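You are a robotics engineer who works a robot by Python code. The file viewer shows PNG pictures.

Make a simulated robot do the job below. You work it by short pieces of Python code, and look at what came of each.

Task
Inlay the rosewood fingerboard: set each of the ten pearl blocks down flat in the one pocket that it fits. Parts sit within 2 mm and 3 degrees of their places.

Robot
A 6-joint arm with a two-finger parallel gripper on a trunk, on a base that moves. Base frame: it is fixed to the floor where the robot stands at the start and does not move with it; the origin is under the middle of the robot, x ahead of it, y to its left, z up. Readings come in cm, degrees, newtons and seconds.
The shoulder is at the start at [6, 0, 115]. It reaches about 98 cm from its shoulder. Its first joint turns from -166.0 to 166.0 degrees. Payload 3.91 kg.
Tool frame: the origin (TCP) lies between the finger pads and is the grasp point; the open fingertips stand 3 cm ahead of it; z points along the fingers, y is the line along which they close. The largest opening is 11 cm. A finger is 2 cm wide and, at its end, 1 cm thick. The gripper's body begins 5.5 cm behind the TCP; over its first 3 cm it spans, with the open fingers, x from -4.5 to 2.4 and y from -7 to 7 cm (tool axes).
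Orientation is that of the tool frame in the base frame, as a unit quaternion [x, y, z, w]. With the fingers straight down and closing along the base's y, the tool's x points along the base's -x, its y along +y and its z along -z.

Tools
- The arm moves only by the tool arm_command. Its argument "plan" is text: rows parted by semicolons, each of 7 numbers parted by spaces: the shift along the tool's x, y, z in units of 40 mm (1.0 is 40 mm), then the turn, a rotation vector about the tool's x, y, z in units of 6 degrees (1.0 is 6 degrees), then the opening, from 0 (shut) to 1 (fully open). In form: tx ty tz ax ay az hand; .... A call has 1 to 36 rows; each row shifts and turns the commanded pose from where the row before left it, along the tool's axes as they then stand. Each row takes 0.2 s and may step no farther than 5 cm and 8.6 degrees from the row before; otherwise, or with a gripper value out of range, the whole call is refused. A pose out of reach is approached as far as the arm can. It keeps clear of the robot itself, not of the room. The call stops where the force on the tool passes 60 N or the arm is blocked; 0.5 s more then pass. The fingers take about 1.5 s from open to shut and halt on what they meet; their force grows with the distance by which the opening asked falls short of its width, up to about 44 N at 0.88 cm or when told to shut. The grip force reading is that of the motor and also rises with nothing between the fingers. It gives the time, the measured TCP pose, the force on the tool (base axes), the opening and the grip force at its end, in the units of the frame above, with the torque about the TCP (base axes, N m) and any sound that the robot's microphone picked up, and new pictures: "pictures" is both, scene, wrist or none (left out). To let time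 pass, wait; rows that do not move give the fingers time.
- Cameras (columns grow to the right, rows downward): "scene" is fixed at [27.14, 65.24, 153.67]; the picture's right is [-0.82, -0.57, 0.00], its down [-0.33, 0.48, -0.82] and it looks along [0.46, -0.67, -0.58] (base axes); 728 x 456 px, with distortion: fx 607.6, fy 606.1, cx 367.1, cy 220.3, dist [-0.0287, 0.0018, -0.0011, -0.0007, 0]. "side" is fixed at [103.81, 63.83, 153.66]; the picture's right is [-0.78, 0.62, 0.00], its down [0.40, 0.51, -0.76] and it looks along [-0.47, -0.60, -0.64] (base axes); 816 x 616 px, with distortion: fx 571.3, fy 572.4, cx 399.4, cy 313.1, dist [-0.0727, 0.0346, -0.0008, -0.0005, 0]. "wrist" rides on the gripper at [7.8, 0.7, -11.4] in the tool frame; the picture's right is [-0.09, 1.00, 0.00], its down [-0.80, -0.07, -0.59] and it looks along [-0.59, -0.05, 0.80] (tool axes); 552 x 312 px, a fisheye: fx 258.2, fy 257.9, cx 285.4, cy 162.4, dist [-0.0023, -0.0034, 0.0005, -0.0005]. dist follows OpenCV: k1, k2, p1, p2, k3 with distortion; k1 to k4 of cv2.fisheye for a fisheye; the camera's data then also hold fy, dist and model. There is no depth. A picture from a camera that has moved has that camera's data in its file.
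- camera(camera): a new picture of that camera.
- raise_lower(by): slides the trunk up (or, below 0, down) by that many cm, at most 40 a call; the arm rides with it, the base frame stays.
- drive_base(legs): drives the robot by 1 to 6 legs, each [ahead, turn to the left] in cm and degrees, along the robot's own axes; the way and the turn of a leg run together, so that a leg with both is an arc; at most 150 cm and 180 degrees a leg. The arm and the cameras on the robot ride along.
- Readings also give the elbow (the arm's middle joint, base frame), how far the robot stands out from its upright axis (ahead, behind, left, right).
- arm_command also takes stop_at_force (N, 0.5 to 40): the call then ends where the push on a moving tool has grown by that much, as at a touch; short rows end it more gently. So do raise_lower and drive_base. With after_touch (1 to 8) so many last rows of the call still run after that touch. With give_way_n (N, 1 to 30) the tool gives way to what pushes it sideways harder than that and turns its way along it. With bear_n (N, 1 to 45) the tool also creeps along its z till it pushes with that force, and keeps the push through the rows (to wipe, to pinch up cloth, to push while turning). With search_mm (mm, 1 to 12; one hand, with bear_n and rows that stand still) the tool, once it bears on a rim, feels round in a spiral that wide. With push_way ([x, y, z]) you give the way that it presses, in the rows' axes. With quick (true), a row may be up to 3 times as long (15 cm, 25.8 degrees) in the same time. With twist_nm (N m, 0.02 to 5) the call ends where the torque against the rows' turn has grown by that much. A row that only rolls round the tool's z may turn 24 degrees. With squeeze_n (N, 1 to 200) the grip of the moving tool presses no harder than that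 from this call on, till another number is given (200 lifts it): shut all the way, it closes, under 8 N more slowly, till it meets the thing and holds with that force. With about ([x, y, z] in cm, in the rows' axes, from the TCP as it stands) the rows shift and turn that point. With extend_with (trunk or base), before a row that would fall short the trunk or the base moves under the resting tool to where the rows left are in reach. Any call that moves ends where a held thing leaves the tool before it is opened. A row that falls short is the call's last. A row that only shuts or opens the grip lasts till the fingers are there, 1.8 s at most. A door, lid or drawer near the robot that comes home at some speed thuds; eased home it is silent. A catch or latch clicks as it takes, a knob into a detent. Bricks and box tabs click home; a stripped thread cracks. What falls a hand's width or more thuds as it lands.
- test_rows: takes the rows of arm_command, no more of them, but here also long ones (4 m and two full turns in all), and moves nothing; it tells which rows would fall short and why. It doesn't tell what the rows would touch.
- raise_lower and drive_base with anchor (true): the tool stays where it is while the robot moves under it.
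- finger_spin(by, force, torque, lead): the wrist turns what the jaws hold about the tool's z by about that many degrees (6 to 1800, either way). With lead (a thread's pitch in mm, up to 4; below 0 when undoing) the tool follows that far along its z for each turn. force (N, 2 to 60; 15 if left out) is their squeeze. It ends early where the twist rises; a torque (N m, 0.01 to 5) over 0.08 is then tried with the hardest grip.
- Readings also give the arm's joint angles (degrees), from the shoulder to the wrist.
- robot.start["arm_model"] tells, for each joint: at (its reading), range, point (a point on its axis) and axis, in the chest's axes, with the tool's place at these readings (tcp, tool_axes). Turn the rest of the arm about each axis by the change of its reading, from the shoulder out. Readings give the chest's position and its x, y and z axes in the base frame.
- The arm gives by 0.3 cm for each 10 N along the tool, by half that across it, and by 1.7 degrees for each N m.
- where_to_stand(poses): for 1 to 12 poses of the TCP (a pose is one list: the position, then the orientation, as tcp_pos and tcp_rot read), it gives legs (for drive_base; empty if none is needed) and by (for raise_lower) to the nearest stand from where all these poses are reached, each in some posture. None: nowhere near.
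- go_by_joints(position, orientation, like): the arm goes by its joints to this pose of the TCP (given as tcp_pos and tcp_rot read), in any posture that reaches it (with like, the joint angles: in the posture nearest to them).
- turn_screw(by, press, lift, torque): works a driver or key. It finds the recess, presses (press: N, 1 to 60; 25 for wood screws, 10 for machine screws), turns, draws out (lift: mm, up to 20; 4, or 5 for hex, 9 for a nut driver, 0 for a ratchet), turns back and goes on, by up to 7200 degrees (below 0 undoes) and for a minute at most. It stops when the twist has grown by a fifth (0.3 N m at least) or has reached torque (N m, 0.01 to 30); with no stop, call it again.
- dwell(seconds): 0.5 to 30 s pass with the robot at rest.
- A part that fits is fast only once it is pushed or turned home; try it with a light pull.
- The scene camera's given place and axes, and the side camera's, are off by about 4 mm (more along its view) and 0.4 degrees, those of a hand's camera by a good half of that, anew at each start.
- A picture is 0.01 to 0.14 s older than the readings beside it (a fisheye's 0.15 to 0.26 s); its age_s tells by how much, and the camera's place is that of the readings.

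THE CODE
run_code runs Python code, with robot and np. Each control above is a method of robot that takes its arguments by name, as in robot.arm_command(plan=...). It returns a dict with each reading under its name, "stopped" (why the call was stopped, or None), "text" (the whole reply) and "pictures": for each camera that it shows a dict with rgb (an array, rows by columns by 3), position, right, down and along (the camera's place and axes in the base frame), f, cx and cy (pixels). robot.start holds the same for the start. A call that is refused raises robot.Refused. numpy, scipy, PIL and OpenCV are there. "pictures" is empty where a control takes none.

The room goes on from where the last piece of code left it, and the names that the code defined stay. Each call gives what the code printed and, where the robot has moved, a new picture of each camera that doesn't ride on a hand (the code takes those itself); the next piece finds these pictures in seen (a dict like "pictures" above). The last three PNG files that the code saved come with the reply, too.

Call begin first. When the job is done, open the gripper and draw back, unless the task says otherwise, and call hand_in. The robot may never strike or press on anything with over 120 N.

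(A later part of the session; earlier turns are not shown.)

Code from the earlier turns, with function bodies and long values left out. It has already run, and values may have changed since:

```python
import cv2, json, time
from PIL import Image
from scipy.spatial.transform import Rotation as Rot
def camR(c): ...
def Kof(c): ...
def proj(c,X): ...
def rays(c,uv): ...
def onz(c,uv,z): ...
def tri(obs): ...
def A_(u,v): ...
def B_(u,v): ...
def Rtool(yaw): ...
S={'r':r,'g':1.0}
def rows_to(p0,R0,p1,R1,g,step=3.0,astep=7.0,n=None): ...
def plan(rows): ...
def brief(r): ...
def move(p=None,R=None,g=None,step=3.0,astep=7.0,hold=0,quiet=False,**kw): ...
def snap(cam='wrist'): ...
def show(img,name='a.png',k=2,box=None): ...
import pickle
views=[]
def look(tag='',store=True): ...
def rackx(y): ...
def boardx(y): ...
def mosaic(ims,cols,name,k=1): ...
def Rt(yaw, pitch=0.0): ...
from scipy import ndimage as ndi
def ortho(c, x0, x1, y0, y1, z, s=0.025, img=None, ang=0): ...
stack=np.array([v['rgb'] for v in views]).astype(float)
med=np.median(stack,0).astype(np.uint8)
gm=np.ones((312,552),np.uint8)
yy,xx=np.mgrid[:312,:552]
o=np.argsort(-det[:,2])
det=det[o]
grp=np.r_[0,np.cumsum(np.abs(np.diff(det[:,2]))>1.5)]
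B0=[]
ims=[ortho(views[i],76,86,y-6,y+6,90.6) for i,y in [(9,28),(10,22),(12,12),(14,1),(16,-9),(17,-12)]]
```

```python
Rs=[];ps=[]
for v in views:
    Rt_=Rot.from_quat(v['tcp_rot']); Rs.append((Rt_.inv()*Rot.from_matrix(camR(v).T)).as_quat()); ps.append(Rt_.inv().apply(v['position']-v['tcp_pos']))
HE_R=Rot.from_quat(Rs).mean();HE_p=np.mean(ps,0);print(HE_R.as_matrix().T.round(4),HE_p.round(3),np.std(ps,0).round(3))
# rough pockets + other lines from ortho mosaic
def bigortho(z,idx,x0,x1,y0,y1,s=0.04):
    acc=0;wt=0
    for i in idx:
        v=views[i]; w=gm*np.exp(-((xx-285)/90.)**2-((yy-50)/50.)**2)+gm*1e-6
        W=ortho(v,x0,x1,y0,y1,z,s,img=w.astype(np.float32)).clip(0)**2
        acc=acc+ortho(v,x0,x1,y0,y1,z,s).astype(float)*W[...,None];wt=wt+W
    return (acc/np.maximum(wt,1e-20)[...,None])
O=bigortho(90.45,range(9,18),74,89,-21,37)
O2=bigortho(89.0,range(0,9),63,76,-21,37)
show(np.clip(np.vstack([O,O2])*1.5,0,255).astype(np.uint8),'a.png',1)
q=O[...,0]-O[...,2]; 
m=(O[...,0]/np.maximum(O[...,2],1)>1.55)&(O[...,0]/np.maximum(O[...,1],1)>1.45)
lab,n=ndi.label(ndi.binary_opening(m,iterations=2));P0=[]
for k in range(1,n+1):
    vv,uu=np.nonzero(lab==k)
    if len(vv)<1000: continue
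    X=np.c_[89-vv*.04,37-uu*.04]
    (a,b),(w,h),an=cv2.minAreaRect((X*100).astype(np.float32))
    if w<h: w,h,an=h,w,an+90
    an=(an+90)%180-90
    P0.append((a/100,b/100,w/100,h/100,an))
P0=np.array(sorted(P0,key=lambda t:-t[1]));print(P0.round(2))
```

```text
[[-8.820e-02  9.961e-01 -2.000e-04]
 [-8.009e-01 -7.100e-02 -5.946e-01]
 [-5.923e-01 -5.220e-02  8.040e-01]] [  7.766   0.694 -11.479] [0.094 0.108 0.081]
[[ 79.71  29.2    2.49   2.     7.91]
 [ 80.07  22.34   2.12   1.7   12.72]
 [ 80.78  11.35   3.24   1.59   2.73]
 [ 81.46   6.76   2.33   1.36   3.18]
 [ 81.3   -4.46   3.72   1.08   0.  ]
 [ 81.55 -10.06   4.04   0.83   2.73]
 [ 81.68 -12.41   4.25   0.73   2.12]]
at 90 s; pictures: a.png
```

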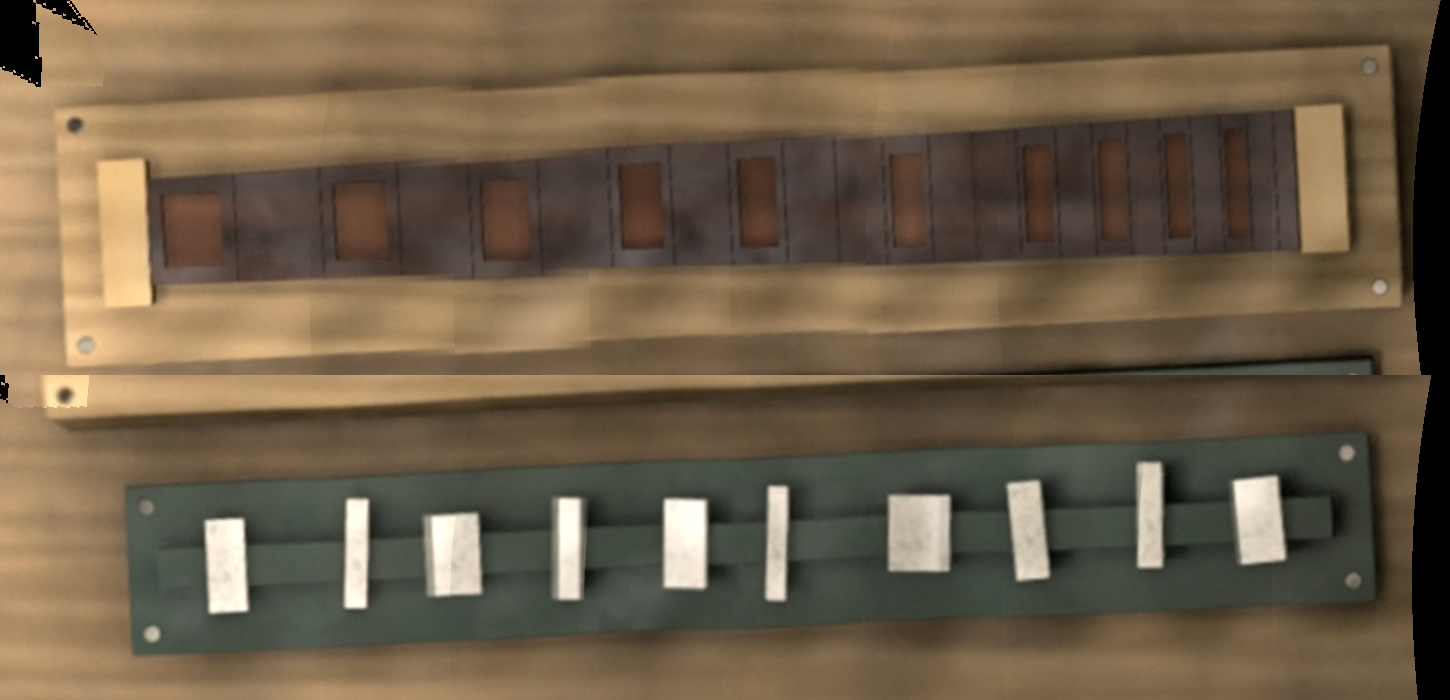

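```python
from scipy.sparse import lil_matrix, csr_matrix
# objects: [cx,cy,yaw(deg),L(+y end),L(-y end),W,ztop,zbot]
names=['b%d'%i for i in range(10)]+['p%d'%i for i in range(10)]+['board','jig','nut','heel','rack']
par={}
for i,b in enumerate(B0):
    par.update({f'b{i}x':b[0],f'b{i}y':b[1],f'b{i}a':b[4],f'b{i}L':b[2],f'b{i}W':b[3]-0.05})
PK=[(29.3,2.98,2.4),(22.58,3.16,2.15),(16.76,3.3,1.92),(11.34,3.44,1.72),(6.7,3.6,1.52),(0.72,3.76,1.28),(-4.54,3.92,1.08),(-7.5,4.08,.96),(-10.14,4.22,.86),(-12.5,4.38,.77)]
for i,p in enumerate(PK): par.update({f'p{i}v':p[0]-8.0,f'p{i}u':0.0,f'p{i}L':p[1],f'p{i}W':p[2]})
par.update(dict(bz=90.05,bt=0.25,ox=80.82,oy=8.0,oa=2.45,zb=90.5,pd=0.15,L0=4.15,L1=5.6,zj=89.9,ju=0.,jv=0.,jL=10.6,jW=54.5,nv=23.95,nu=0.,nL=5.8,nW=1.9,hv=-23.95,hu=0.,hL=5.8,hW=1.9,zs=90.7,rx=69.7,ry=7.0,ra=2.45,rL=6.7,rW=49.6,rz=88.9,rt=0.4))
keys=list(par); 
def objects(q):
    O=[]
    for i in range(10): O.append([q[f'b{i}x'],q[f'b{i}y'],q[f'b{i}a'],q[f'b{i}L'],q[f'b{i}L'],q[f'b{i}W'],q['bz'],q['bz']-q['bt']])
    c,s=np.cos(np.radians(q['oa'])),np.sin(np.radians(q['oa']))
    w=lambda u,v:(q['ox']+c*u-s*v,q['oy']+s*u+c*v)
    for i in range(10): O.append([*w(q[f'p{i}u'],q[f'p{i}v']),q['oa'],q[f'p{i}L'],q[f'p{i}L'],q[f'p{i}W'],q['zb'],q['zb']-q['pd']])
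    O.append([*w(0,0),q['oa'],q['L0'],q['L1'],46.0,q['zb'],q['zj']])
    O.append([*w(q['ju'],q['jv']),q['oa'],q['jL'],q['jL'],q['jW'],q['zj'],q['zj']-1.5])
    O.append([*w(q['nu'],q['nv']),q['oa'],q['nL'],q['nL'],q['nW'],q['zs'],q['zj']])
    O.append([*w(q['hu'],q['hv']),q['oa'],q['hL'],q['hL'],q['hW'],q['zs'],q['zj']])
    O.append([q['rx'],q['ry'],q['ra'],q['rL'],q['rL'],q['rW'],q['rz'],q['rz']-q['rt']])
    return np.array(O)
def corners(O):  # (n, level, 4, 3), counter-clockwise: side k goes from corner k to k+1; sides: +x, +y, -x, -y
    O=np.atleast_2d(O)
    u=np.stack([O[:,4],O[:,3],-O[:,3],-O[:,4]],1)/2; v=np.stack([-O[:,5],O[:,5],O[:,5],-O[:,5]],1)/2
    c,s=np.cos(np.radians(O[:,2:3])),np.sin(np.radians(O[:,2:3]))
    C=np.zeros((len(O),2,4,3));C[...,0]=(O[:,0:1]+c*u-s*v)[:,None];C[...,1]=(O[:,1:2]+s*u+c*v)[:,None];C[:,0,:,2]=O[:,6:7];C[:,1,:,2]=O[:,7:8]
    return C
def chan(v):
    if 'ch' not in v:
        im=v['rgb'].astype(np.float32)
        v['ch']={'g':ndi.spline_filter(cv2.GaussianBlur(im.mean(2),(0,0),0.5)),'r':ndi.spline_filter(cv2.GaussianBlur(im[...,0],(0,0),0.5)),'o':ndi.spline_filter(cv2.GaussianBlur(im[...,0]-0.5*im[...,1]-0.5*im[...,2]+0.25*im[...,0],(0,0),0.5))}
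    return v['ch']
def find_edge(img,uv,n,pol,rng,thr):
    # pol=+1: brighter on the inner side (-n)
    ts=np.arange(-rng-.75,rng+.76,0.25); t=np.c_[-n[:,1],n[:,0]]
    pr=0
    for a in (-1,0,1):
        Q=uv[:,None]+n[:,None]*ts[None,:,None]+a*t[:,None]
        pr=pr+ndi.map_coordinates(img,[Q[...,1],Q[...,0]],order=3,prefilter=False,mode='nearest')/3
    d=-(pr[:,4:]-pr[:,:-4])*pol; tt=ts[2:-2]
    k=d.argmax(1); ok=(k>0)&(k<d.shape[1]-1); k=k.clip(1,d.shape[1]-2); I=np.arange(len(k))
    a,b,c=d[I,k-1],d[I,k],d[I,k+1]; off=tt[k]+0.25*0.5*(a-c)/np.minimum(a-2*b+c,-1e-9)
    return off,ok&(b>thr),b
def inside(mask,uv):
    u=np.round(uv[:,0]).astype(int);v=np.round(uv[:,1]).astype(int)
    ok=(u>=0)&(u<mask.shape[1])&(v>=0)&(v<mask.shape[0]); r=np.zeros(len(u),bool); r[ok]=mask[v[ok],u[ok]]>0; return r
gme=cv2.erode(gm,np.ones((5,5),np.uint8))
def samples(v,cam,O,rng,mask=None,kinds=None,which=None,maxd=27):
    C=corners(O);pos=cam['position'];out=[];ch=chan(v);mask=gme if mask is None else mask
    for j in (range(len(O)) if which is None else which):
        kind=(kinds or {}).get(j, names[j] if j>=20 else names[j][0])
        for k in range(4):
            A,B=C[j,0,k],C[j,0,(k+1)%4]; e=B-A;ln=np.linalg.norm(e); no=np.array([e[1],-e[0],0])/ln
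            out_side=(pos-A)@no>0
            if kind=='b': lev,cn,pol,thr,sp,mg,sg=int(out_side),'g',1,12,.2,.17,.15
            elif kind=='p': lev,cn,pol,thr,sp,mg,sg=int(not out_side),'o',1,1.8,.2,.17,.25
            elif kind=='board':
                if k in(1,3): continue
                lev,cn,pol,thr,sp,mg,sg=int(out_side),'g',-1,5,.5,.6,.25
            elif kind=='rack': lev,cn,pol,thr,sp,mg,sg=int(out_side),'r',-1,5,.6,.5,.4
            elif kind=='jig': lev,cn,pol,thr,sp,mg,sg=0,'g',1,3,.6,.5,.4
            else: lev,cn,pol,thr,sp,mg,sg=0,'g',1,3,.3,.3,.3
            ns=max(1,int((ln-2*mg)/sp)+1); s=(np.linspace(mg,ln-mg,ns) if ns>1 else np.array([ln/2]))/ln
            A,B=C[j,lev,k],C[j,lev,(k+1)%4]; X=A+s[:,None]*(B-A)
            uv=proj(cam,X); ok=inside(mask,uv)&(np.linalg.norm(X-pos,axis=1)<maxd)
            if not ok.any(): continue
            X,s,uv=X[ok],s[ok],uv[ok]
            t=proj(cam,X+e/ln*.01)-uv;t/=np.linalg.norm(t,axis=1,keepdims=True);n=np.c_[t[:,1],-t[:,0]]
            n*=np.sign(((proj(cam,X+no*.01)-uv)*n).sum(1))[:,None]
            off,ok,st=find_edge(ch[cn],uv,n,pol,rng,thr)
            m=uv+n*off[:,None]
            for a in np.nonzero(ok)[0]: out.append((j,k,lev,s[a],*m[a],*n[a],sg))
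    return np.array(out).reshape(-1,9)
def camfrom(v,d,he=np.zeros(6)):
    # the given camera pose, corrected by the hand-eye error he (camera axes) and a small move d about the TCP
    Rc=camR(v).T; pc=np.array(v['position']); tcp=pc-Rc@(HE_R.inv().apply(HE_p))
    pc=pc+Rc@he[:3]; Rc=Rc@Rot.from_rotvec(np.radians(he[3:])).as_matrix()
    D=Rot.from_rotvec(np.radians(d[3:])).as_matrix(); Rc=D@Rc; pc=tcp+D@(pc-tcp)+d[:3]
    c={k:v[k] for k in('f','fy','cx','cy','dist','model')}; c.update(position=pc,right=Rc[:,0],down=Rc[:,1],along=Rc[:,2]); return c
def resid(cam,C,sm):
    j,k,l=sm[:,0].astype(int),sm[:,1].astype(int),sm[:,2].astype(int)
    A=C[j,l,k];B=C[j,l,(k+1)%4];X=A+sm[:,3:4]*(B-A)
    return ((proj(cam,X)-sm[:,4:6])*sm[:,6:8]).sum(1)
def BA(vs,qv,he,D,SM,iters=3,prior=None,sd=np.array([.08,.08,.08,.12,.12,.12])):
    nq=len(qv);N=nq+6+6*len(vs)
    for it in range(iters):
        H=np.zeros((N,N));g=np.zeros(N)
        C=corners(objects(dict(zip(keys,qv))));Cs=[]
        for a in range(nq):
            q2=qv.copy();q2[a]+=1e-4;Cs.append(corners(objects(dict(zip(keys,q2)))))
        allr=[]
        for i,v in enumerate(vs):
            sm=SM[i];cam=camfrom(v,D[i],he);r=resid(cam,C,sm);cols=[];J=[];js=np.unique(sm[:,0].astype(int))
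            for a in range(nq):
                if np.abs(Cs[a][js]-C[js]).max()>0: cols.append(a);J.append((resid(cam,Cs[a],sm)-r)/1e-4)
            for a in range(6):
                e=np.zeros(6);e[a]=1e-4
                cols.append(nq+a);J.append((resid(camfrom(v,D[i],he+e),C,sm)-r)/1e-4)
                cols.append(nq+6+6*i+a);J.append((resid(camfrom(v,D[i]+e,he),C,sm)-r)/1e-4)
            J=np.array(J).T;sg=sm[:,8];w=1/sg**2/(1+(r/sg/1.5)**2)
            H[np.ix_(cols,cols)]+=J.T@(J*w[:,None]);g[cols]+=J.T@(w*r);allr.append(r)
        x=np.r_[qv,he,D.ravel()];x0=np.r_[prior[0],np.zeros(6+D.size)];s=np.r_[prior[1],[.3,.3,.3,.4,.4,.4],np.tile(sd,len(vs))]
        H+=np.diag(1/s**2);g+=(x-x0)/s**2
        x=x-np.linalg.solve(H,g);qv,he,D=x[:nq],x[nq:nq+6],x[nq+6:].reshape(-1,6)
    return qv,he,D,allr,np.sqrt(np.diag(np.linalg.inv(H)))
qv=np.array([par[k] for k in keys]);he=np.zeros(6);D=np.zeros((len(views),6))
prior=(qv.copy(),np.array([5. if k.endswith('a') else 0.5 for k in keys]))
t0=time.time()
for rng in (6,5,4,3,2):
    O=objects(dict(zip(keys,qv)))
    SM=[samples(v,camfrom(v,D[i],he),O,rng) for i,v in enumerate(views)]
    qv,he,D,allr,sig=BA(views,qv,he,D,SM,3,prior)
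    print(rng,sum(map(len,SM)),np.median(np.abs(np.concatenate(allr))).round(3),he.round(2),D.std(0).round(3),round(time.time()-t0))
q=dict(zip(keys,qv));print({k:round(float(x),3) for k,x in q.items() if not k[1].isdigit() or k[0]=='L'})
print(objects(q).round(3)); print([round(q[f'p{i}u'],3) for i in range(10)])
```

```text
6 16673 0.132 [-0.31 -0.03 -0.31 -0.08 -0.06  0.18] [0.092 0.058 0.057 0.098 0.109 0.06 ] 14
5 18245 0.115 [-0.34 -0.04 -0.3  -0.08 -0.05  0.19] [0.06  0.057 0.054 0.088 0.08  0.059] 24
4 18314 0.115 [-0.34 -0.04 -0.3  -0.08 -0.05  0.18] [0.06  0.057 0.053 0.085 0.08  0.062] 32
3 18288 0.115 [-0.34 -0.03 -0.3  -0.08 -0.05  0.18] [0.06  0.056 0.054 0.087 0.078 0.061] 40
2 18246 0.114 [-0.34 -0.03 -0.3  -0.08 -0.05  0.18] [0.06  0.057 0.053 0.085 0.079 0.062] 48
{'bz': 90.055, 'bt': 0.048, 'ox': 81.152, 'oy': 7.443, 'oa': 2.522, 'zb': 90.441, 'pd': 0.165, 'L0': 4.298, 'L1': 5.694, 'zj': 89.82, 'ju': -0.046, 'jv': 0.499, 'jL': 10.931, 'jW': 53.963, 'nv': 24.524, 'nu': -0.025, 'nL': 5.95, 'nW': 1.927, 'hv': -23.514, 'hu': -0.034, 'hL': 5.952, 'hW': 1.933, 'zs': 90.42, 'rx': 69.644, 'ry': 6.911, 'ra': 2.506, 'rL': 7.059, 'rW': 50.066, 'rz': 88.729, 'rt': 0.434}
[[ 6.8727e+01  2.7611e+01  2.5680e+00  3.5810e+00  3.5810e+00  1.4970e+00
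   9.0055e+01  9.0007e+01]
 [ 6.9204e+01  2.2442e+01 -1.3250e+00  4.2220e+00  4.2220e+00  8.5800e-01
   9.0055e+01  9.0007e+01]
 [ 6.9127e+01  1.8419e+01  2.6420e+00  3.1010e+00  3.1010e+00  2.1060e+00
   9.0055e+01  9.0007e+01]
 [ 6.9332e+01  1.3821e+01 -4.1400e-01  3.8920e+00  3.8920e+00  1.0710e+00
   9.0055e+01  9.0007e+01]
 [ 6.9534e+01  9.2240e+00 -4.1900e-01  3.4130e+00  3.4130e+00  1.6790e+00
   9.0055e+01  9.0007e+01]
 [ 6.9605e+01  5.6280e+00 -1.5780e+00  4.3740e+00  4.3740e+00  7.6800e-01
   9.0055e+01  9.0007e+01]
 [ 6.9932e+01  3.6000e-02 -2.5600e-01  2.9350e+00  2.9350e+00  2.3650e+00
   9.0055e+01  9.0007e+01]
 [ 7.0133e+01 -4.5560e+00  5.6500e+00  3.7360e+00  3.7360e+00  1.2700e+00
   9.0055e+01  9.0007e+01]
 [ 7.0744e+01 -9.4290e+00  2.8300e-01  4.0540e+00  4.0540e+00  9.6800e-01
   9.0055e+01  9.0007e+01]
 [ 7.0534e+01 -1.3741e+01  5.5920e+00  3.2610e+00  3.2610e+00  1.8950e+00
   9.0055e+01  9.0007e+01]
 [ 8.0181e+01  2.9169e+01  2.5220e+00  2.9390e+00  2.9390e+00  2.3530e+00
   9.0441e+01  9.0276e+01]
 [ 8.0483e+01  2.2506e+01  2.5220e+00  3.1020e+00  3.1020e+00  2.0940e+00
   9.0441e+01  9.0276e+01]
 [ 8.0745e+01  1.6577e+01  2.5220e+00  3.2400e+00  3.2400e+00  1.8690e+00
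   9.0441e+01  9.0276e+01]
 [ 8.0978e+01  1.1290e+01  2.5220e+00  3.3990e+00  3.3990e+00  1.6710e+00
   9.0441e+01  9.0276e+01]
 [ 8.1181e+01  6.5860e+00  2.5220e+00  3.5540e+00  3.5540e+00  1.4880e+00
   9.0441e+01  9.0276e+01]
 [ 8.1445e+01  4.7400e-01  2.5220e+00  3.7100e+00  3.7100e+00  1.2600e+00
   9.0441e+01  9.0276e+01]
 [ 8.1670e+01 -4.6640e+00  2.5220e+00  3.8830e+00  3.8830e+00  1.0660e+00
   9.0441e+01  9.0276e+01]
 [ 8.1799e+01 -7.6300e+00  2.5220e+00  4.0340e+00  4.0340e+00  9.5900e-01
   9.0441e+01  9.0276e+01]
 [ 8.1915e+01 -1.0267e+01  2.5220e+00  4.1850e+00  4.1850e+00  8.6600e-01
   9.0441e+01  9.0276e+01]
 [ 8.2012e+01 -1.2622e+01  2.5220e+00  4.3570e+00  4.3570e+00  7.8300e-01
   9.0441e+01  9.0276e+01]
 [ 8.1152e+01  7.4430e+00  2.5220e+00  4.2980e+00  5.6940e+00  4.6000e+01
   9.0441e+01  8.9820e+01]
 [ 8.1084e+01  7.9390e+00  2.5220e+00  1.0931e+01  1.0931e+01  5.3963e+01
   8.9820e+01  8.8320e+01]
 [ 8.0048e+01  3.1942e+01  2.5220e+00  5.9500e+00  5.9500e+00  1.9270e+00
   9.0420e+01  8.9820e+01]
 [ 8.2152e+01 -1.6050e+01  2.5220e+00  5.9520e+00  5.9520e+00  1.9330e+00
   9.0420e+01  8.9820e+01]
 [ 6.9644e+01  6.9110e+00  2.5060e+00  7.0590e+00  7.0590e+00  5.0066e+01
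   8.8729e+01  8.8294e+01]]
[np.float64(-0.014), np.float64(-0.006), np.float64(-0.004), np.float64(-0.004), np.float64(-0.009), np.float64(-0.013), np.float64(-0.016), np.float64(-0.016), np.float64(-0.016), np.float64(-0.024)]
at 90 s; pictures: none, as the robot has not moved
```

```python
move([76,5,101],quiet=True)
move([73,14,100],Rt(2.5,-0.3),quiet=True)
Rtl=Rot.from_euler('z',2.5,degrees=True)*Rt(0,-35)
print(robot.test_rows(plan=plan(rows_to(S['p'],S['R'],[70,14,95.5],Rtl,1)))['text'])
move([71,14,100],Rtl)
move([69,14,95.2]);c1=look('tilt');print(S['r']['text'])
move([69,14,98],quiet=True);move([80,14,98],quiet=True);move([80,14,95.6]);c2=look('tilt')
show(c1['rgb'],'a.png',6,(180,70,400,200));show(np.clip(c2['rgb']*1.6,0,255).astype(np.uint8),'b.png',6,(180,70,400,200))
```

```text
would fall short: row 3, 4, 5 (row 3: the arm can't take that pose from this posture; short by 0.3 cm and 2.0 degrees; another posture of the arm reaches the last pose; with extend_with the robot looks for a place from which the rows are in reach)
t96.2 p[71.61, 13.67, 99.73] ypr[  2.74 -22.03  -0.3 ] F[0.5, -0.4, 0.6] T[-0.02, 0.01, -0.01] w11.00 ff0.1 stop:None
t97.3 p[68.54, 13.63, 95.33] ypr[  2.77 -22.03  -0.42] F[-0.6, 0.1, 1.2] T[0.02, 0.01, -0.04] w11.00 ff0.0 stop:None
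clock: 97.7
tcp_pos: [68.56, 13.62, 95.35]
tcp_rot: [-0.023, 0.981, 0.001, 0.191]
contact_force: [0.5, -0.2, 0.4]
mean force: [-0.13, -0.01, -0.09]
wrist_torque: [0.0, 0.0, -0.02]
grip_width: 11.0
finger_force: 0.1
joint angles: [-22.4, 26.7, 0.0, 137.4, -123.2, 9.0, 141.8]
elbow: [48.21, 7.92, 149.1]
joints allow a turn about the tool's z of: [30.0, -320.0]
trunk travel left (down, up): [-57.5, 3.5]
robot x, y, heading: [22.47, -0.1, 0.1]
stands out: [48.5, 26.0, 26.3, 26.3]
chest position: [22.33, -0.09, 115.04]
chest axes: [[1.0, 0.0, -0.0001], [0.0, 1.0, 0.0], [0.0001, 0.0, 1.0]]
t100.6 p[79.49, 13.77, 93.54] ypr[  2.7  -22.37  -0.07] F[0.9, 0.3, 3.4] T[0.13, -0.05, 0.06] w11.00 ff0.0 stop:None
at 101 s; pictures: scene, side, a.png, b.png
```

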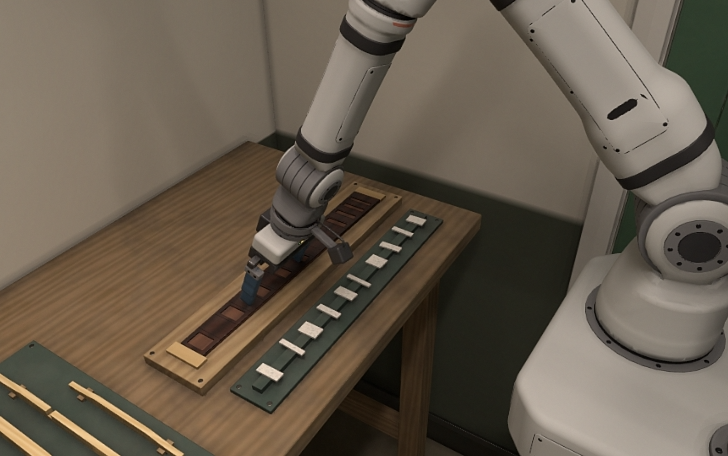

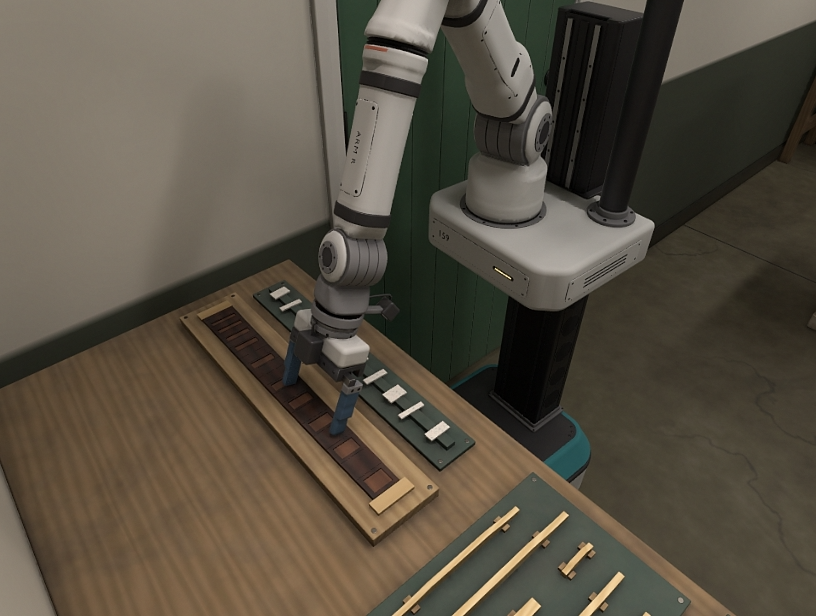

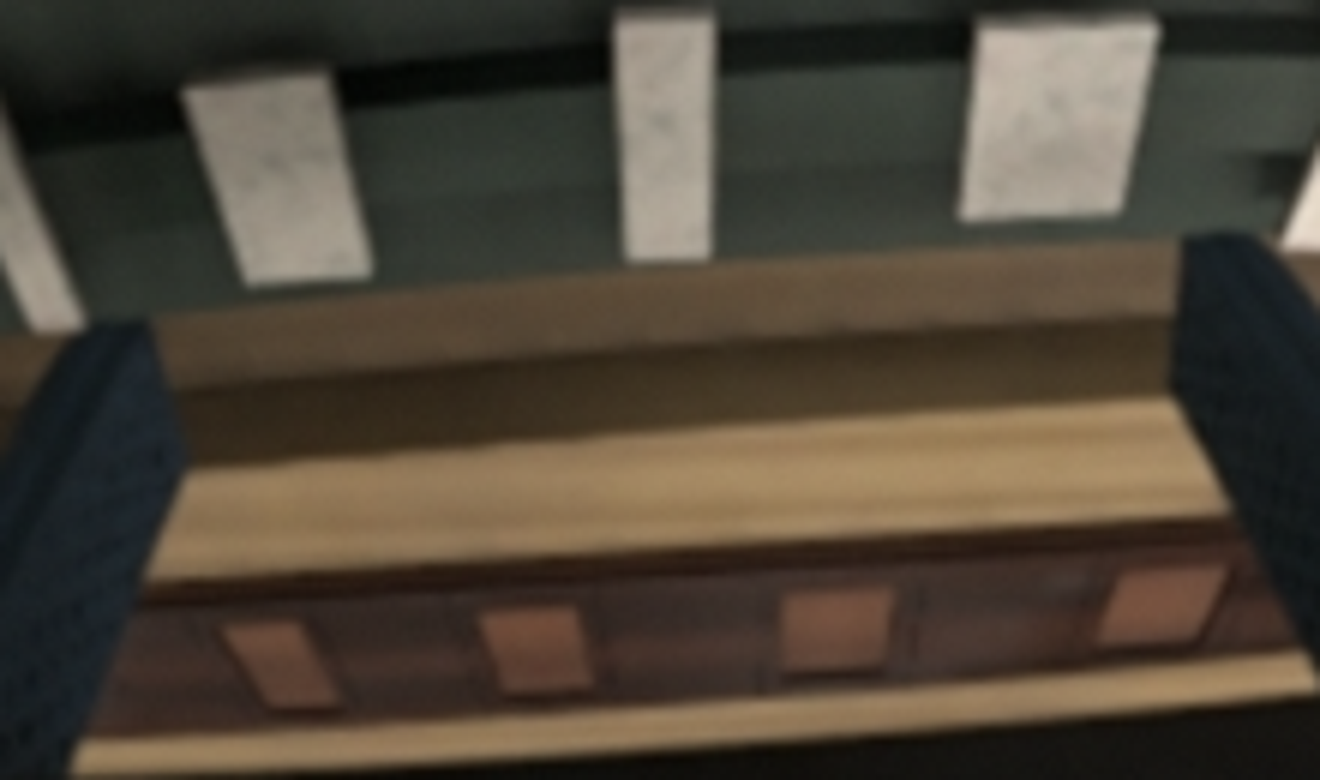

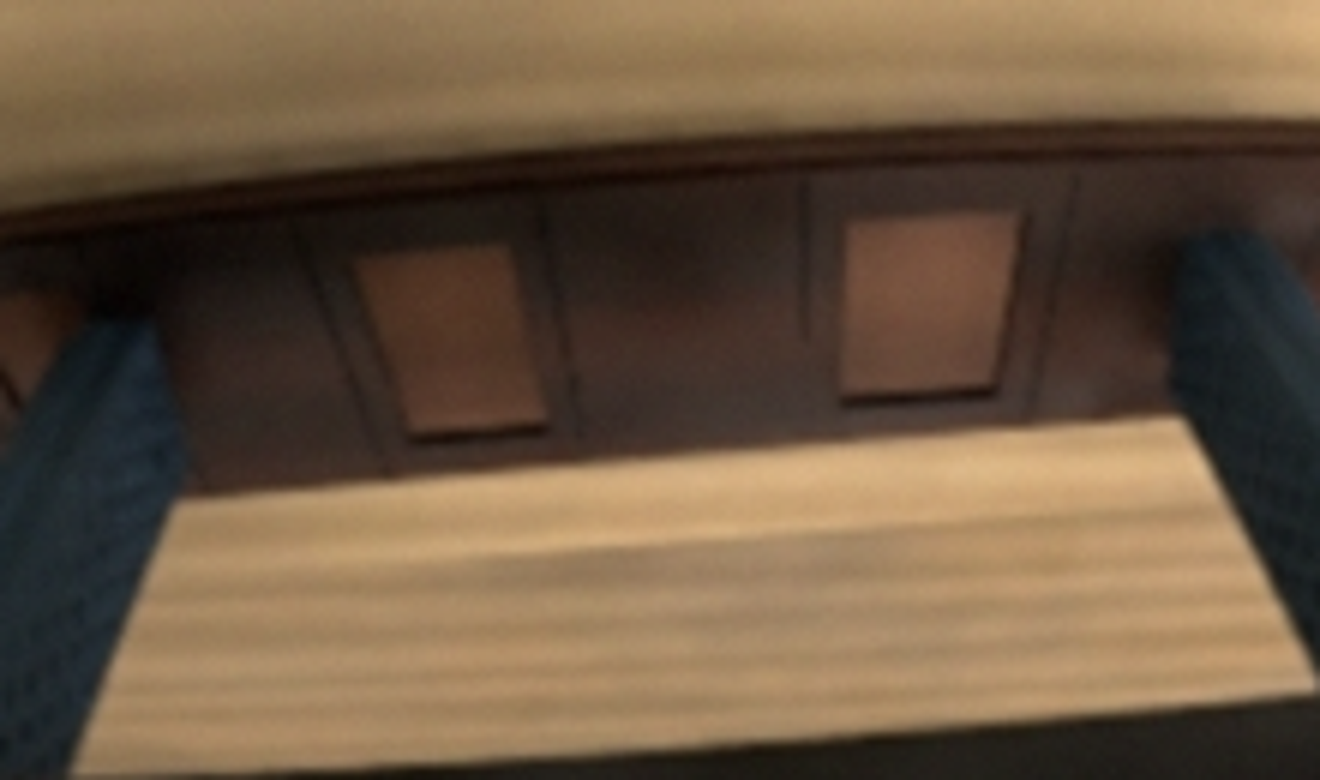

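```python
print(S['r']['text'])
def resync(r=None):
    r=r or S['r']; S['p']=np.array(r['tcp_pos'],float);S['R']=Rot.from_quat(r['tcp_rot'])
_move0=move
def move(p=None,R=None,g=None,step=3.0,astep=7.0,hold=0,quiet=False,tol=0.6,**kw):
    r=_move0(p,R,g,step,astep,hold,quiet,**kw)
    dp=np.linalg.norm(np.array(r['tcp_pos'])-S['p']);da=np.degrees((Rot.from_quat(r['tcp_rot']).inv()*S['R']).magnitude())
    if dp>tol or da>1.5 or 'short' in r['text']:
        print(r['text']);resync(r);raise RuntimeError('pose mismatch %.2f cm %.1f deg'%(dp,da))
    return r
resync()
r=move(S['p']+[0,0,7],hold=1);print(r['text'])
```

```text
clock: 101.0
tcp_pos: [79.49, 13.77, 93.54]
tcp_rot: [-0.023, 0.981, 0.004, 0.194]
contact_force: [0.9, -1.0, 4.3]
mean force: [1.55, -0.14, 3.86]
wrist_torque: [-0.06, -0.05, 0.03]
grip_width: 11.0
finger_force: 0.1
joint angles: [-17.0, 36.5, 0.0, 119.7, -69.6, 5.8, 82.9]
elbow: [53.99, 7.96, 145.04]
joints allow a turn about the tool's z of: [90.0, -260.0]
trunk travel left (down, up): [-57.5, 3.5]
robot x, y, heading: [22.47, -0.1, 0.1]
stands out: [59.4, 26.0, 26.3, 26.3]
chest position: [22.32, -0.09, 115.05]
chest axes: [[1.0, 0.0, 0.0], [0.0, 1.0, 0.0], [0.0, 0.0, 1.0]]
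t102.2 p[79.38, 13.68, 100.6] ypr[  2.43 -22.37   0.1 ] F[0.3, 0.1, -0.4] T[0.03, -0.01, 0.01] w11.00 ff0.1 stop:None
clock: 102.2
tcp_pos: [79.38, 13.68, 100.6]
tcp_rot: [-0.021, 0.981, 0.005, 0.194]
contact_force: [0.3, 0.1, -0.4]
wrist_torque: [0.03, -0.01, 0.01]
grip_width: 11.0
finger_force: 0.1
joint angles: [-17.1, 27.8, 0.0, 119.6, -27.0, 12.2, 40.0]
elbow: [49.35, 6.74, 148.62]
joints allow a turn about the tool's z of: [130.0, -210.0]
trunk travel left (down, up): [-57.5, 3.5]
robot x, y, heading: [22.47, -0.1, 0.1]
stands out: [59.3, 26.0, 26.3, 26.3]
chest position: [22.44, 0.04, 115.08]
chest axes: [[1.0, 0.0, -0.0005], [0.0, 1.0, -0.0001], [0.0005, 0.0001, 1.0]]
at 102 s; pictures: scene, side
```

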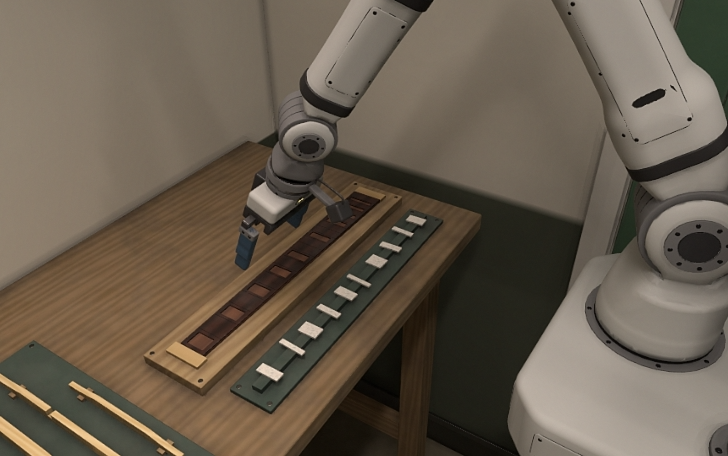

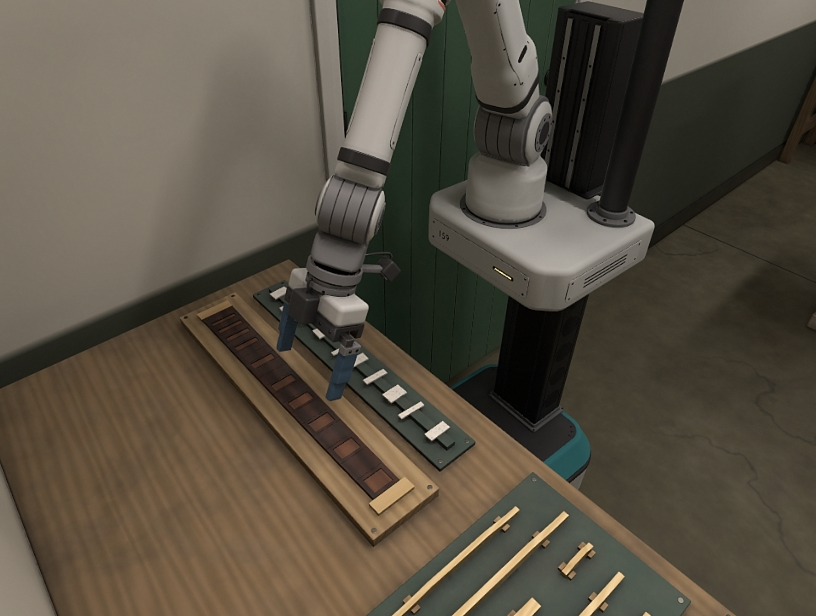

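```python
r=move([79.4,13.7,102],Rt(2.5),astep=4,hold=1);print(r['joint angles'])
def localize(v,O,he=None,d=None,mask=None,kinds=None,which=None,rngs=(5,3,2),sd=np.array([.1,.1,.1,.15,.15,.15]),maxd=27):
    he=HE if he is None else he; d=np.zeros(6) if d is None else d.copy();C=corners(O)
    for rng in rngs:
        sm=samples(v,camfrom(v,d,he),O,rng,mask,kinds,which,maxd)
        for it in range(4):
            r=resid(camfrom(v,d,he),C,sm);J=np.array([(resid(camfrom(v,d+e*1e-4,he),C,sm)-r)/1e-4 for e in np.eye(6)]).T
            sg=sm[:,8];w=1/sg**2/(1+(r/sg/1.5)**2)
            d=d-np.linalg.solve(J.T@(J*w[:,None])+np.diag(1/sd**2),J.T@(w*r)+d/sd**2)
    return d,sm,r
HE=he.copy();OB=objects(q)
import matplotlib; matplotlib.use('Agg'); import matplotlib.pyplot as plt
def profile(v,cam,j,k,O,lev=0,ts=np.arange(-7,7.1,.25)):
    C=corners(O);A,B=C[j,lev,k],C[j,lev,(k+1)%4];e=B-A;ln=np.linalg.norm(e);no=np.array([e[1],-e[0],0])/ln
    s=np.linspace(.25,.75,12);X=A+s[:,None]*e;uv=proj(cam,X);t=proj(cam,X+e/ln*.01)-uv;t/=np.linalg.norm(t,axis=1,keepdims=True);n=np.c_[t[:,1],-t[:,0]]
    n*=np.sign(((proj(cam,X+no*.01)-uv)*n).sum(1))[:,None]
    Q=uv[:,None]+n[:,None]*ts[None,:,None]
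    pr=np.stack([ndi.map_coordinates(v['rgb'][...,c].astype(float),[Q[...,1],Q[...,0]],order=3).mean(0) for c in range(3)],1)
    return ts,pr,((proj(cam,X-[0,0,.1])-uv)*n).sum(1).mean(),((proj(cam,X+no*.1)-uv)*n).sum(1).mean()
fig,ax=plt.subplots(3,4,figsize=(18,12))
d1,sm,rr=localize(c1,OB);cam1=camfrom(c1,d1,HE);print(d1.round(2),np.median(abs(rr)))
d2,sm,rr=localize(c2,OB);cam2=camfrom(c2,d2,HE);print(d2.round(2),np.median(abs(rr)))
for a,(v,cam,j,k) in zip(ax.ravel(),[(c1,cam1,4,2),(c1,cam1,3,2),(c1,cam1,2,2),(c1,cam1,2,0),(c1,cam1,3,1),(c1,cam1,3,3),(c1,cam1,4,1),(c1,cam1,2,3),(c2,cam2,12,0),(c2,cam2,12,2),(c2,cam2,13,0),(c2,cam2,12,3)]):
    ts,pr,dz,dx=profile(v,cam,j,k,OB)
    for c in range(3):a.plot(ts,pr[:,c],'rgb'[c])
    a.set_title('%s side %d px/mm down %.2f out %.2f'%(names[j],k,dz,dx));a.grid()
plt.tight_layout();plt.savefig('a.png',dpi=85);plt.close()
```

```text
t103.9 p[79.26, 13.7, 101.88] ypr[2.52 0.11 0.  ] F[-0.1, -0.3, 0.3] T[0.02, -0.05, 0.02] w11.00 ff0.0 stop:None
[-14.9, 32.3, 0.0, 104.4, 0.1, 43.3, 12.4]
Traceback (most recent call last):
  File "code13", line 13, in <module>
    import matplotlib; matplotlib.use('Agg'); import matplotlib.pyplot as plt
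    ^^^^^^^^^^^^^^^^^
ModuleNotFoundError: No module named 'matplotlib'
at 104 s; pictures: scene, side
```

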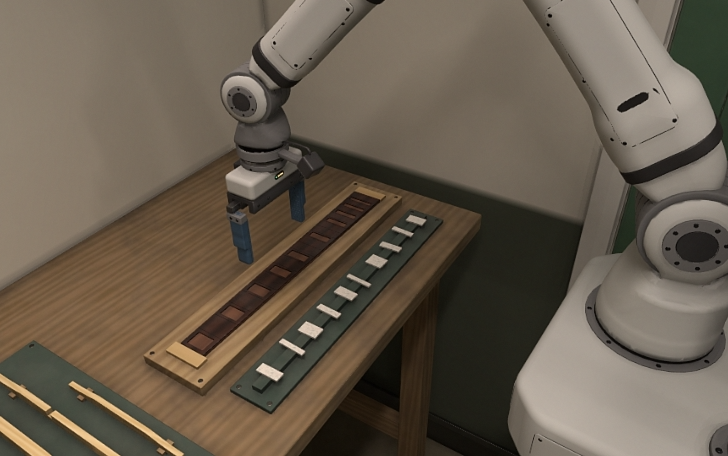

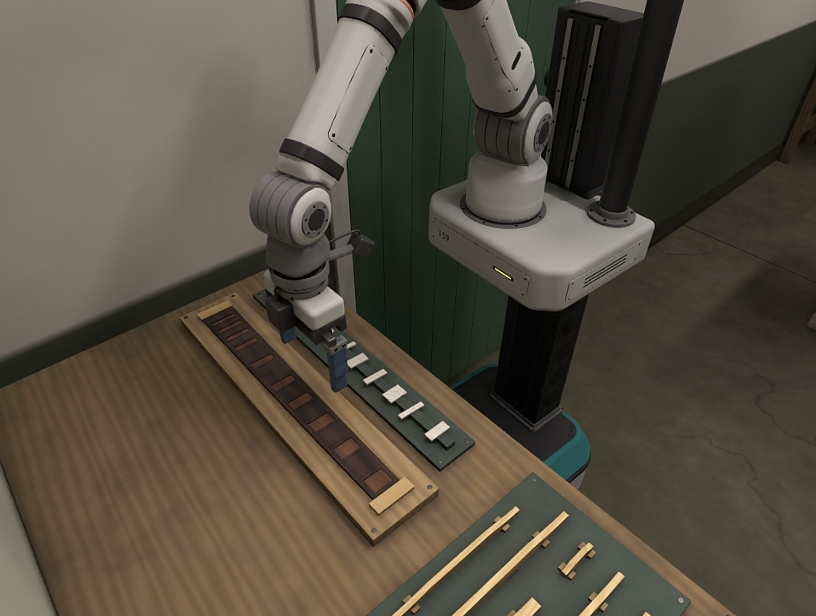

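```python
def plot(series,title='',xl=None,yl=None,size=(440,340)):
    W,Hh=size;im=np.full((Hh,W,3),255,np.uint8)
    xs=np.concatenate([s[0] for s in series]);ys=np.concatenate([s[1] for s in series])
    xl=xl or (xs.min(),xs.max());yl=yl or (ys.min(),ys.max()+1e-9)
    fx=lambda x:40+(np.array(x)-xl[0])/(xl[1]-xl[0])*(W-50);fy=lambda y:Hh-25-(np.array(y)-yl[0])/(yl[1]-yl[0])*(Hh-50)
    def ticks(l):
        st=10**np.floor(np.log10((l[1]-l[0])/8)); st*= [m for m in (1,2,5,10) if (l[1]-l[0])/st/m<=15][0]
        return np.arange(np.ceil(l[0]/st)*st,l[1]+1e-9,st)
    for t in ticks(xl): cv2.line(im,(int(fx(t)),25),(int(fx(t)),Hh-25),(220,220,220));cv2.putText(im,'%g'%round(t,3),(int(fx(t))-8,Hh-8),0,.33,(0,0,0))
    for t in ticks(yl): cv2.line(im,(40,int(fy(t))),(W-10,int(fy(t))),(220,220,220));cv2.putText(im,'%g'%round(t,3),(2,int(fy(t))+4),0,.33,(0,0,0))
    for s,c in zip(series,[(220,0,0),(0,160,0),(0,0,220),(0,0,0),(200,120,0),(160,0,160)]): cv2.polylines(im,[(np.c_[fx(s[0]),fy(s[1])]*16).astype(np.int32)],False,c,1,cv2.LINE_AA,4)
    cv2.putText(im,title,(40,15),0,.45,(0,0,0));return im
def profile(v,cam,j,k,O,lev=0,ts=np.arange(-7,7.1,.25)):
    C=corners(O);A,B=C[j,lev,k],C[j,lev,(k+1)%4];e=B-A;ln=np.linalg.norm(e);no=np.array([e[1],-e[0],0])/ln
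    s=np.linspace(.25,.75,12);X=A+s[:,None]*e;uv=proj(cam,X);t=proj(cam,X+e/ln*.01)-uv;t/=np.linalg.norm(t,axis=1,keepdims=True);n=np.c_[t[:,1],-t[:,0]]
    n*=np.sign(((proj(cam,X+no*.01)-uv)*n).sum(1))[:,None]
    Q=uv[:,None]+n[:,None]*ts[None,:,None]
    pr=np.stack([ndi.map_coordinates(v['rgb'][...,c].astype(float),[Q[...,1],Q[...,0]],order=3).mean(0) for c in range(3)],1)
    return ts,pr,((proj(cam,X-[0,0,.1])-uv)*n).sum(1).mean(),((proj(cam,X+no*.1)-uv)*n).sum(1).mean()
d1,sm,rr=localize(c1,OB);cam1=camfrom(c1,d1,HE);print(d1.round(2),np.median(abs(rr)))
d2,sm,rr=localize(c2,OB);cam2=camfrom(c2,d2,HE);print(d2.round(2),np.median(abs(rr)))
ims=[]
for (v,cam,j,k) in [(c1,cam1,4,2),(c1,cam1,3,2),(c1,cam1,2,2),(c1,cam1,2,0),(c1,cam1,3,1),(c1,cam1,1,3),(c1,cam1,5,1),(c1,cam1,2,3),(c2,cam2,12,0),(c2,cam2,12,2),(c2,cam2,13,0),(c2,cam2,12,3)]:
    ts,pr,dz,dx=profile(v,cam,j,k,OB)
    ims.append(plot([(ts,pr[:,c]) for c in range(3)],'%s side %d px/mm down %.2f out %.2f'%(names[j],k,dz,dx)))
mosaic(ims,4,'a.png',1)
```

```text
[ 0.02 -0.08 -0.12  0.02  0.05  0.02] 0.15881196295614208
[ 0.13  0.01 -0.    0.04 -0.07  0.08] 0.14632407566635186
at 104 s; pictures: a.png
```

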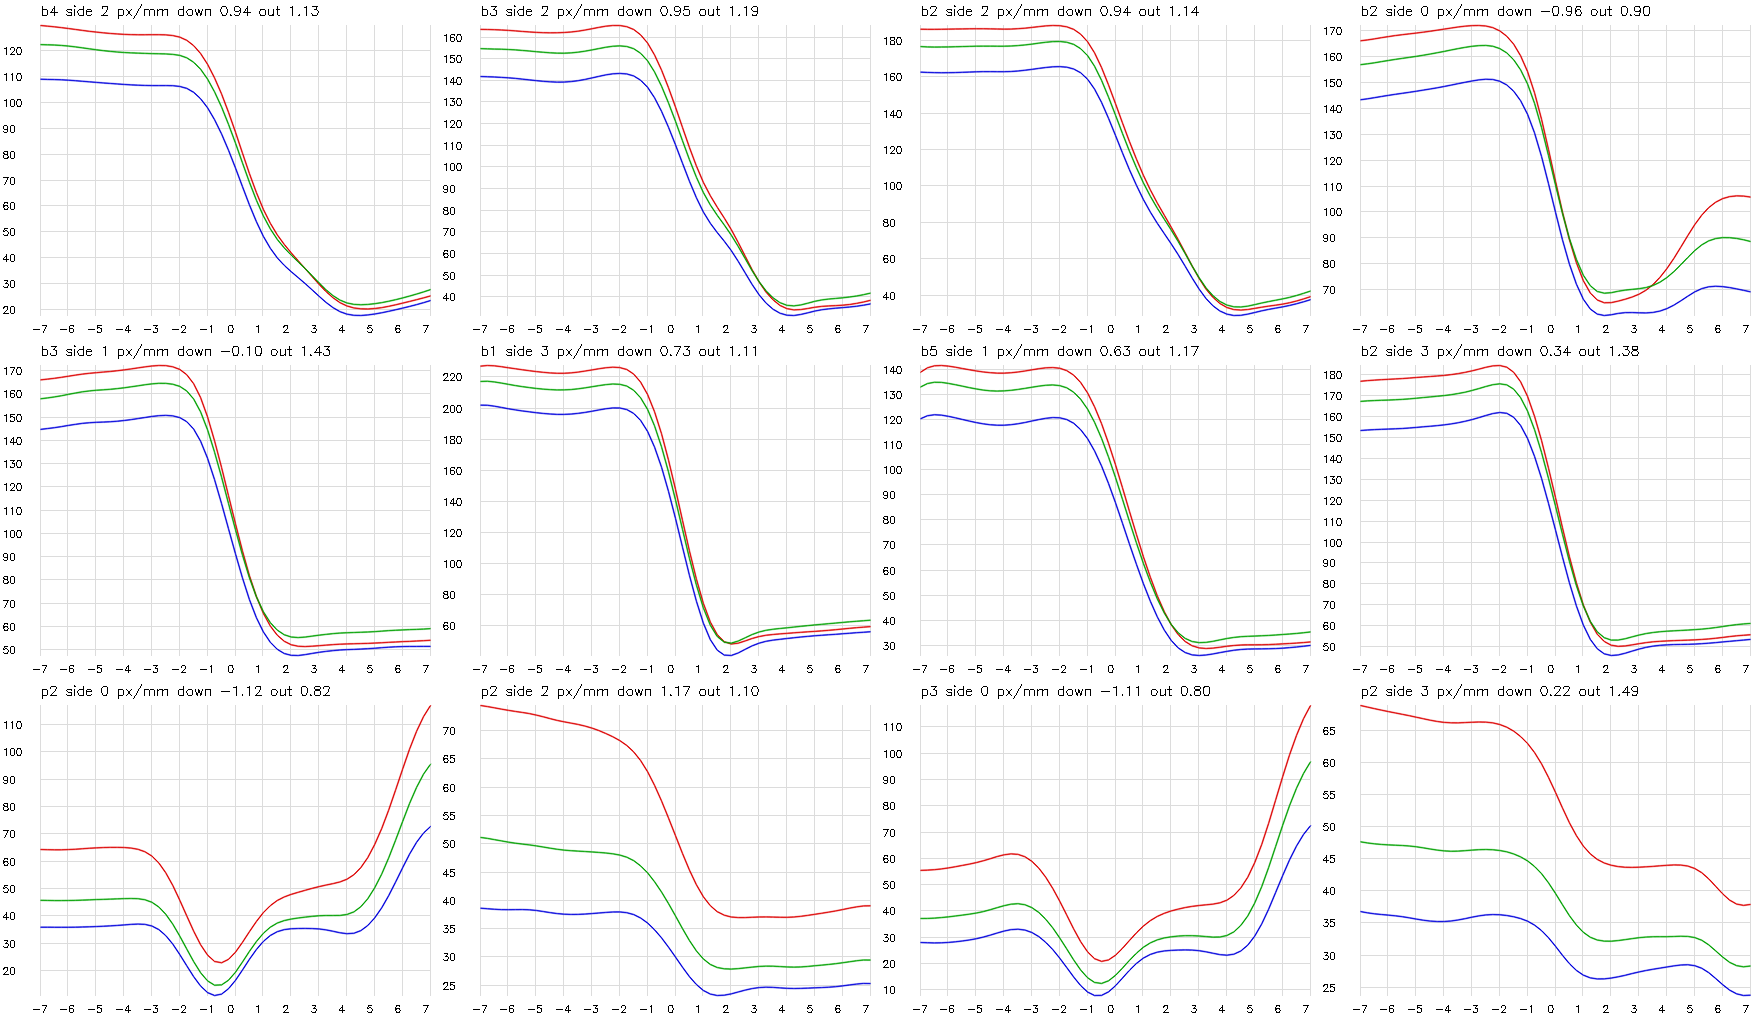

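```python
TC_R=HE_R*Rot.from_rotvec(np.radians(HE[3:])); TC_p=HE_p+HE_R.apply(HE[:3]); print(TC_p)
def toolpose(cam):
    R=Rot.from_matrix(camR(cam).T)*TC_R.inv(); return np.array(cam['position'])-R.apply(TC_p),R
camT={k:views[0][k] for k in('f','fy','cx','cy','dist','model')};M_=TC_R.as_matrix();camT.update(position=TC_p,right=M_[:,0],down=M_[:,1],along=M_[:,2])
gm0=np.ones((312,552),np.uint8);cv2.fillPoly(gm0,[np.array([(0,312),(0,197),(135,193),(390,177),(465,172),(552,172),(552,312)])],0);gm0[np.hypot(xx-285.4,yy-162.4)>250]=0;gm0[:4]=0
def boxmask(lo,hi,m):
    G=np.array(np.meshgrid(*[np.linspace(a,b,4) for a,b in zip(lo,hi)])).reshape(3,-1).T
    cv2.fillConvexPoly(m,cv2.convexHull(np.round(proj(camT,G)).astype(np.int32)),0)
def handmask(w,held=None,er=7):
    m=gm0.copy()
    for s in(1,-1):
        boxmask((-1.05,s*w/2,0),(1.05,s*(w/2+1.1),3.05),m);boxmask((-1.1,s*w/2,-5.5),(1.1,s*(w/2+1.9),0.8),m)
    if held is not None: boxmask((-held/2-.05,-w/2,2.7),(held/2+.05,w/2,3.3),m)
    return cv2.erode(m,np.ones((er,er),np.uint8))
def ypr(R): return (R*Rtool(0).inv()).as_euler('ZYX',degrees=True)
KIND={j:'b' for j in range(10)}
ACTIVE=list(range(25))
def where(held=None,tag='',skip=(),n=1):
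    v=look(tag,store=False)
    if n>1: v['rgb']=np.mean([v['rgb']]+[snap()['rgb'] for _ in range(n-1)],0)
    m=handmask(v['w'],held)
    d,sm,rr=localize(v,OB,mask=m,which=[j for j in ACTIVE if j not in skip],kinds=KIND,maxd=24)
    cam=camfrom(v,d,HE);p,R=toolpose(cam);v.update(cam=cam,p=p,R=R,sm=sm,rr=rr,mask=m,d=d)
    return v
def overlay(v,name='a.png',k=4,box=(170,40,410,200),gain=1.5,extra=()):
    im=np.clip(v['rgb']*gain,0,255).astype(np.uint8)[box[1]:box[3],box[0]:box[2]]
    im=cv2.resize(im,None,fx=k,fy=k,interpolation=cv2.INTER_CUBIC)
    f=lambda uv:np.round(((np.array(uv)-box[:2])+.5)*k-.5).astype(int)
    if 'sm' in v:
        for s,r_ in zip(v['sm'],v['rr']): cv2.circle(im,tuple(map(int,f(s[4:6]))),1,(0,255,0) if abs(r_)<.4 else (255,0,0),-1)
    for uv,col in extra:
        for u in uv: cv2.circle(im,tuple(map(int,f(u))),2,col,-1)
    if name: Image.fromarray(im).save(name)
    return im
def nudge(dp=(0,0,0),dR=None,**kw):
    R=S['R'] if dR is None else dR*S['R']
    return move(S['p']+np.array(dp),R,**{'quiet':True,**kw})
def bpos(u,v_):
    c,s=np.cos(np.radians(q['oa'])),np.sin(np.radians(q['oa']));return np.array([q['ox']+c*u-s*v_,q['oy']+s*u+c*v_])
YAW=90+q['oa']
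move([*bpos(0,-3.9),98],Rt(YAW),g=3.2/11,hold=2)
move([*bpos(0,-3.9),95.2],hold=2)
v=where();print(v['p'].round(3),ypr(v['R']).round(2),v['d'].round(2),len(v['sm']),np.median(abs(v['rr'])))
tip=[(x,s*y,3) for x in(-1,1) for s in(-1,1) for y in (v['w']/2,v['w']/2+1)]
overlay(v,extra=[(proj(camT,tip),(255,255,0))],k=6)
p2,R2=toolpose(cam2);print('old touch',(p2+R2.apply([(1,5.5,3),(1,-5.5,3)])).round(3))
```

```text
[  7.99843659   0.37550243 -11.69609735]
t107.1 p[81.39, 3.43, 97.93] ypr[ 9.243e+01 -9.000e-02  2.400e-01] F[-0.1, -0.5, -0.2] T[0.0, 0.01, -0.01] w3.19 ff0.1 stop:None
t107.8 p[81.17, 3.21, 95.17] ypr[9.227e+01 7.000e-02 4.100e-01] F[-0.4, -0.8, 0.3] T[-0.03, 0.02, 0.0] w3.19 ff0.2 stop:None
[81.227  3.365 95.044] [92.33  0.11  0.39] [-0.04 -0.03 -0.08 -0.09  0.13  0.09] 296 0.1310037300912009
old touch [[79.394 19.104 90.417]
 [79.884  8.115 90.414]]
at 108 s; pictures: scene, side, a.png
```

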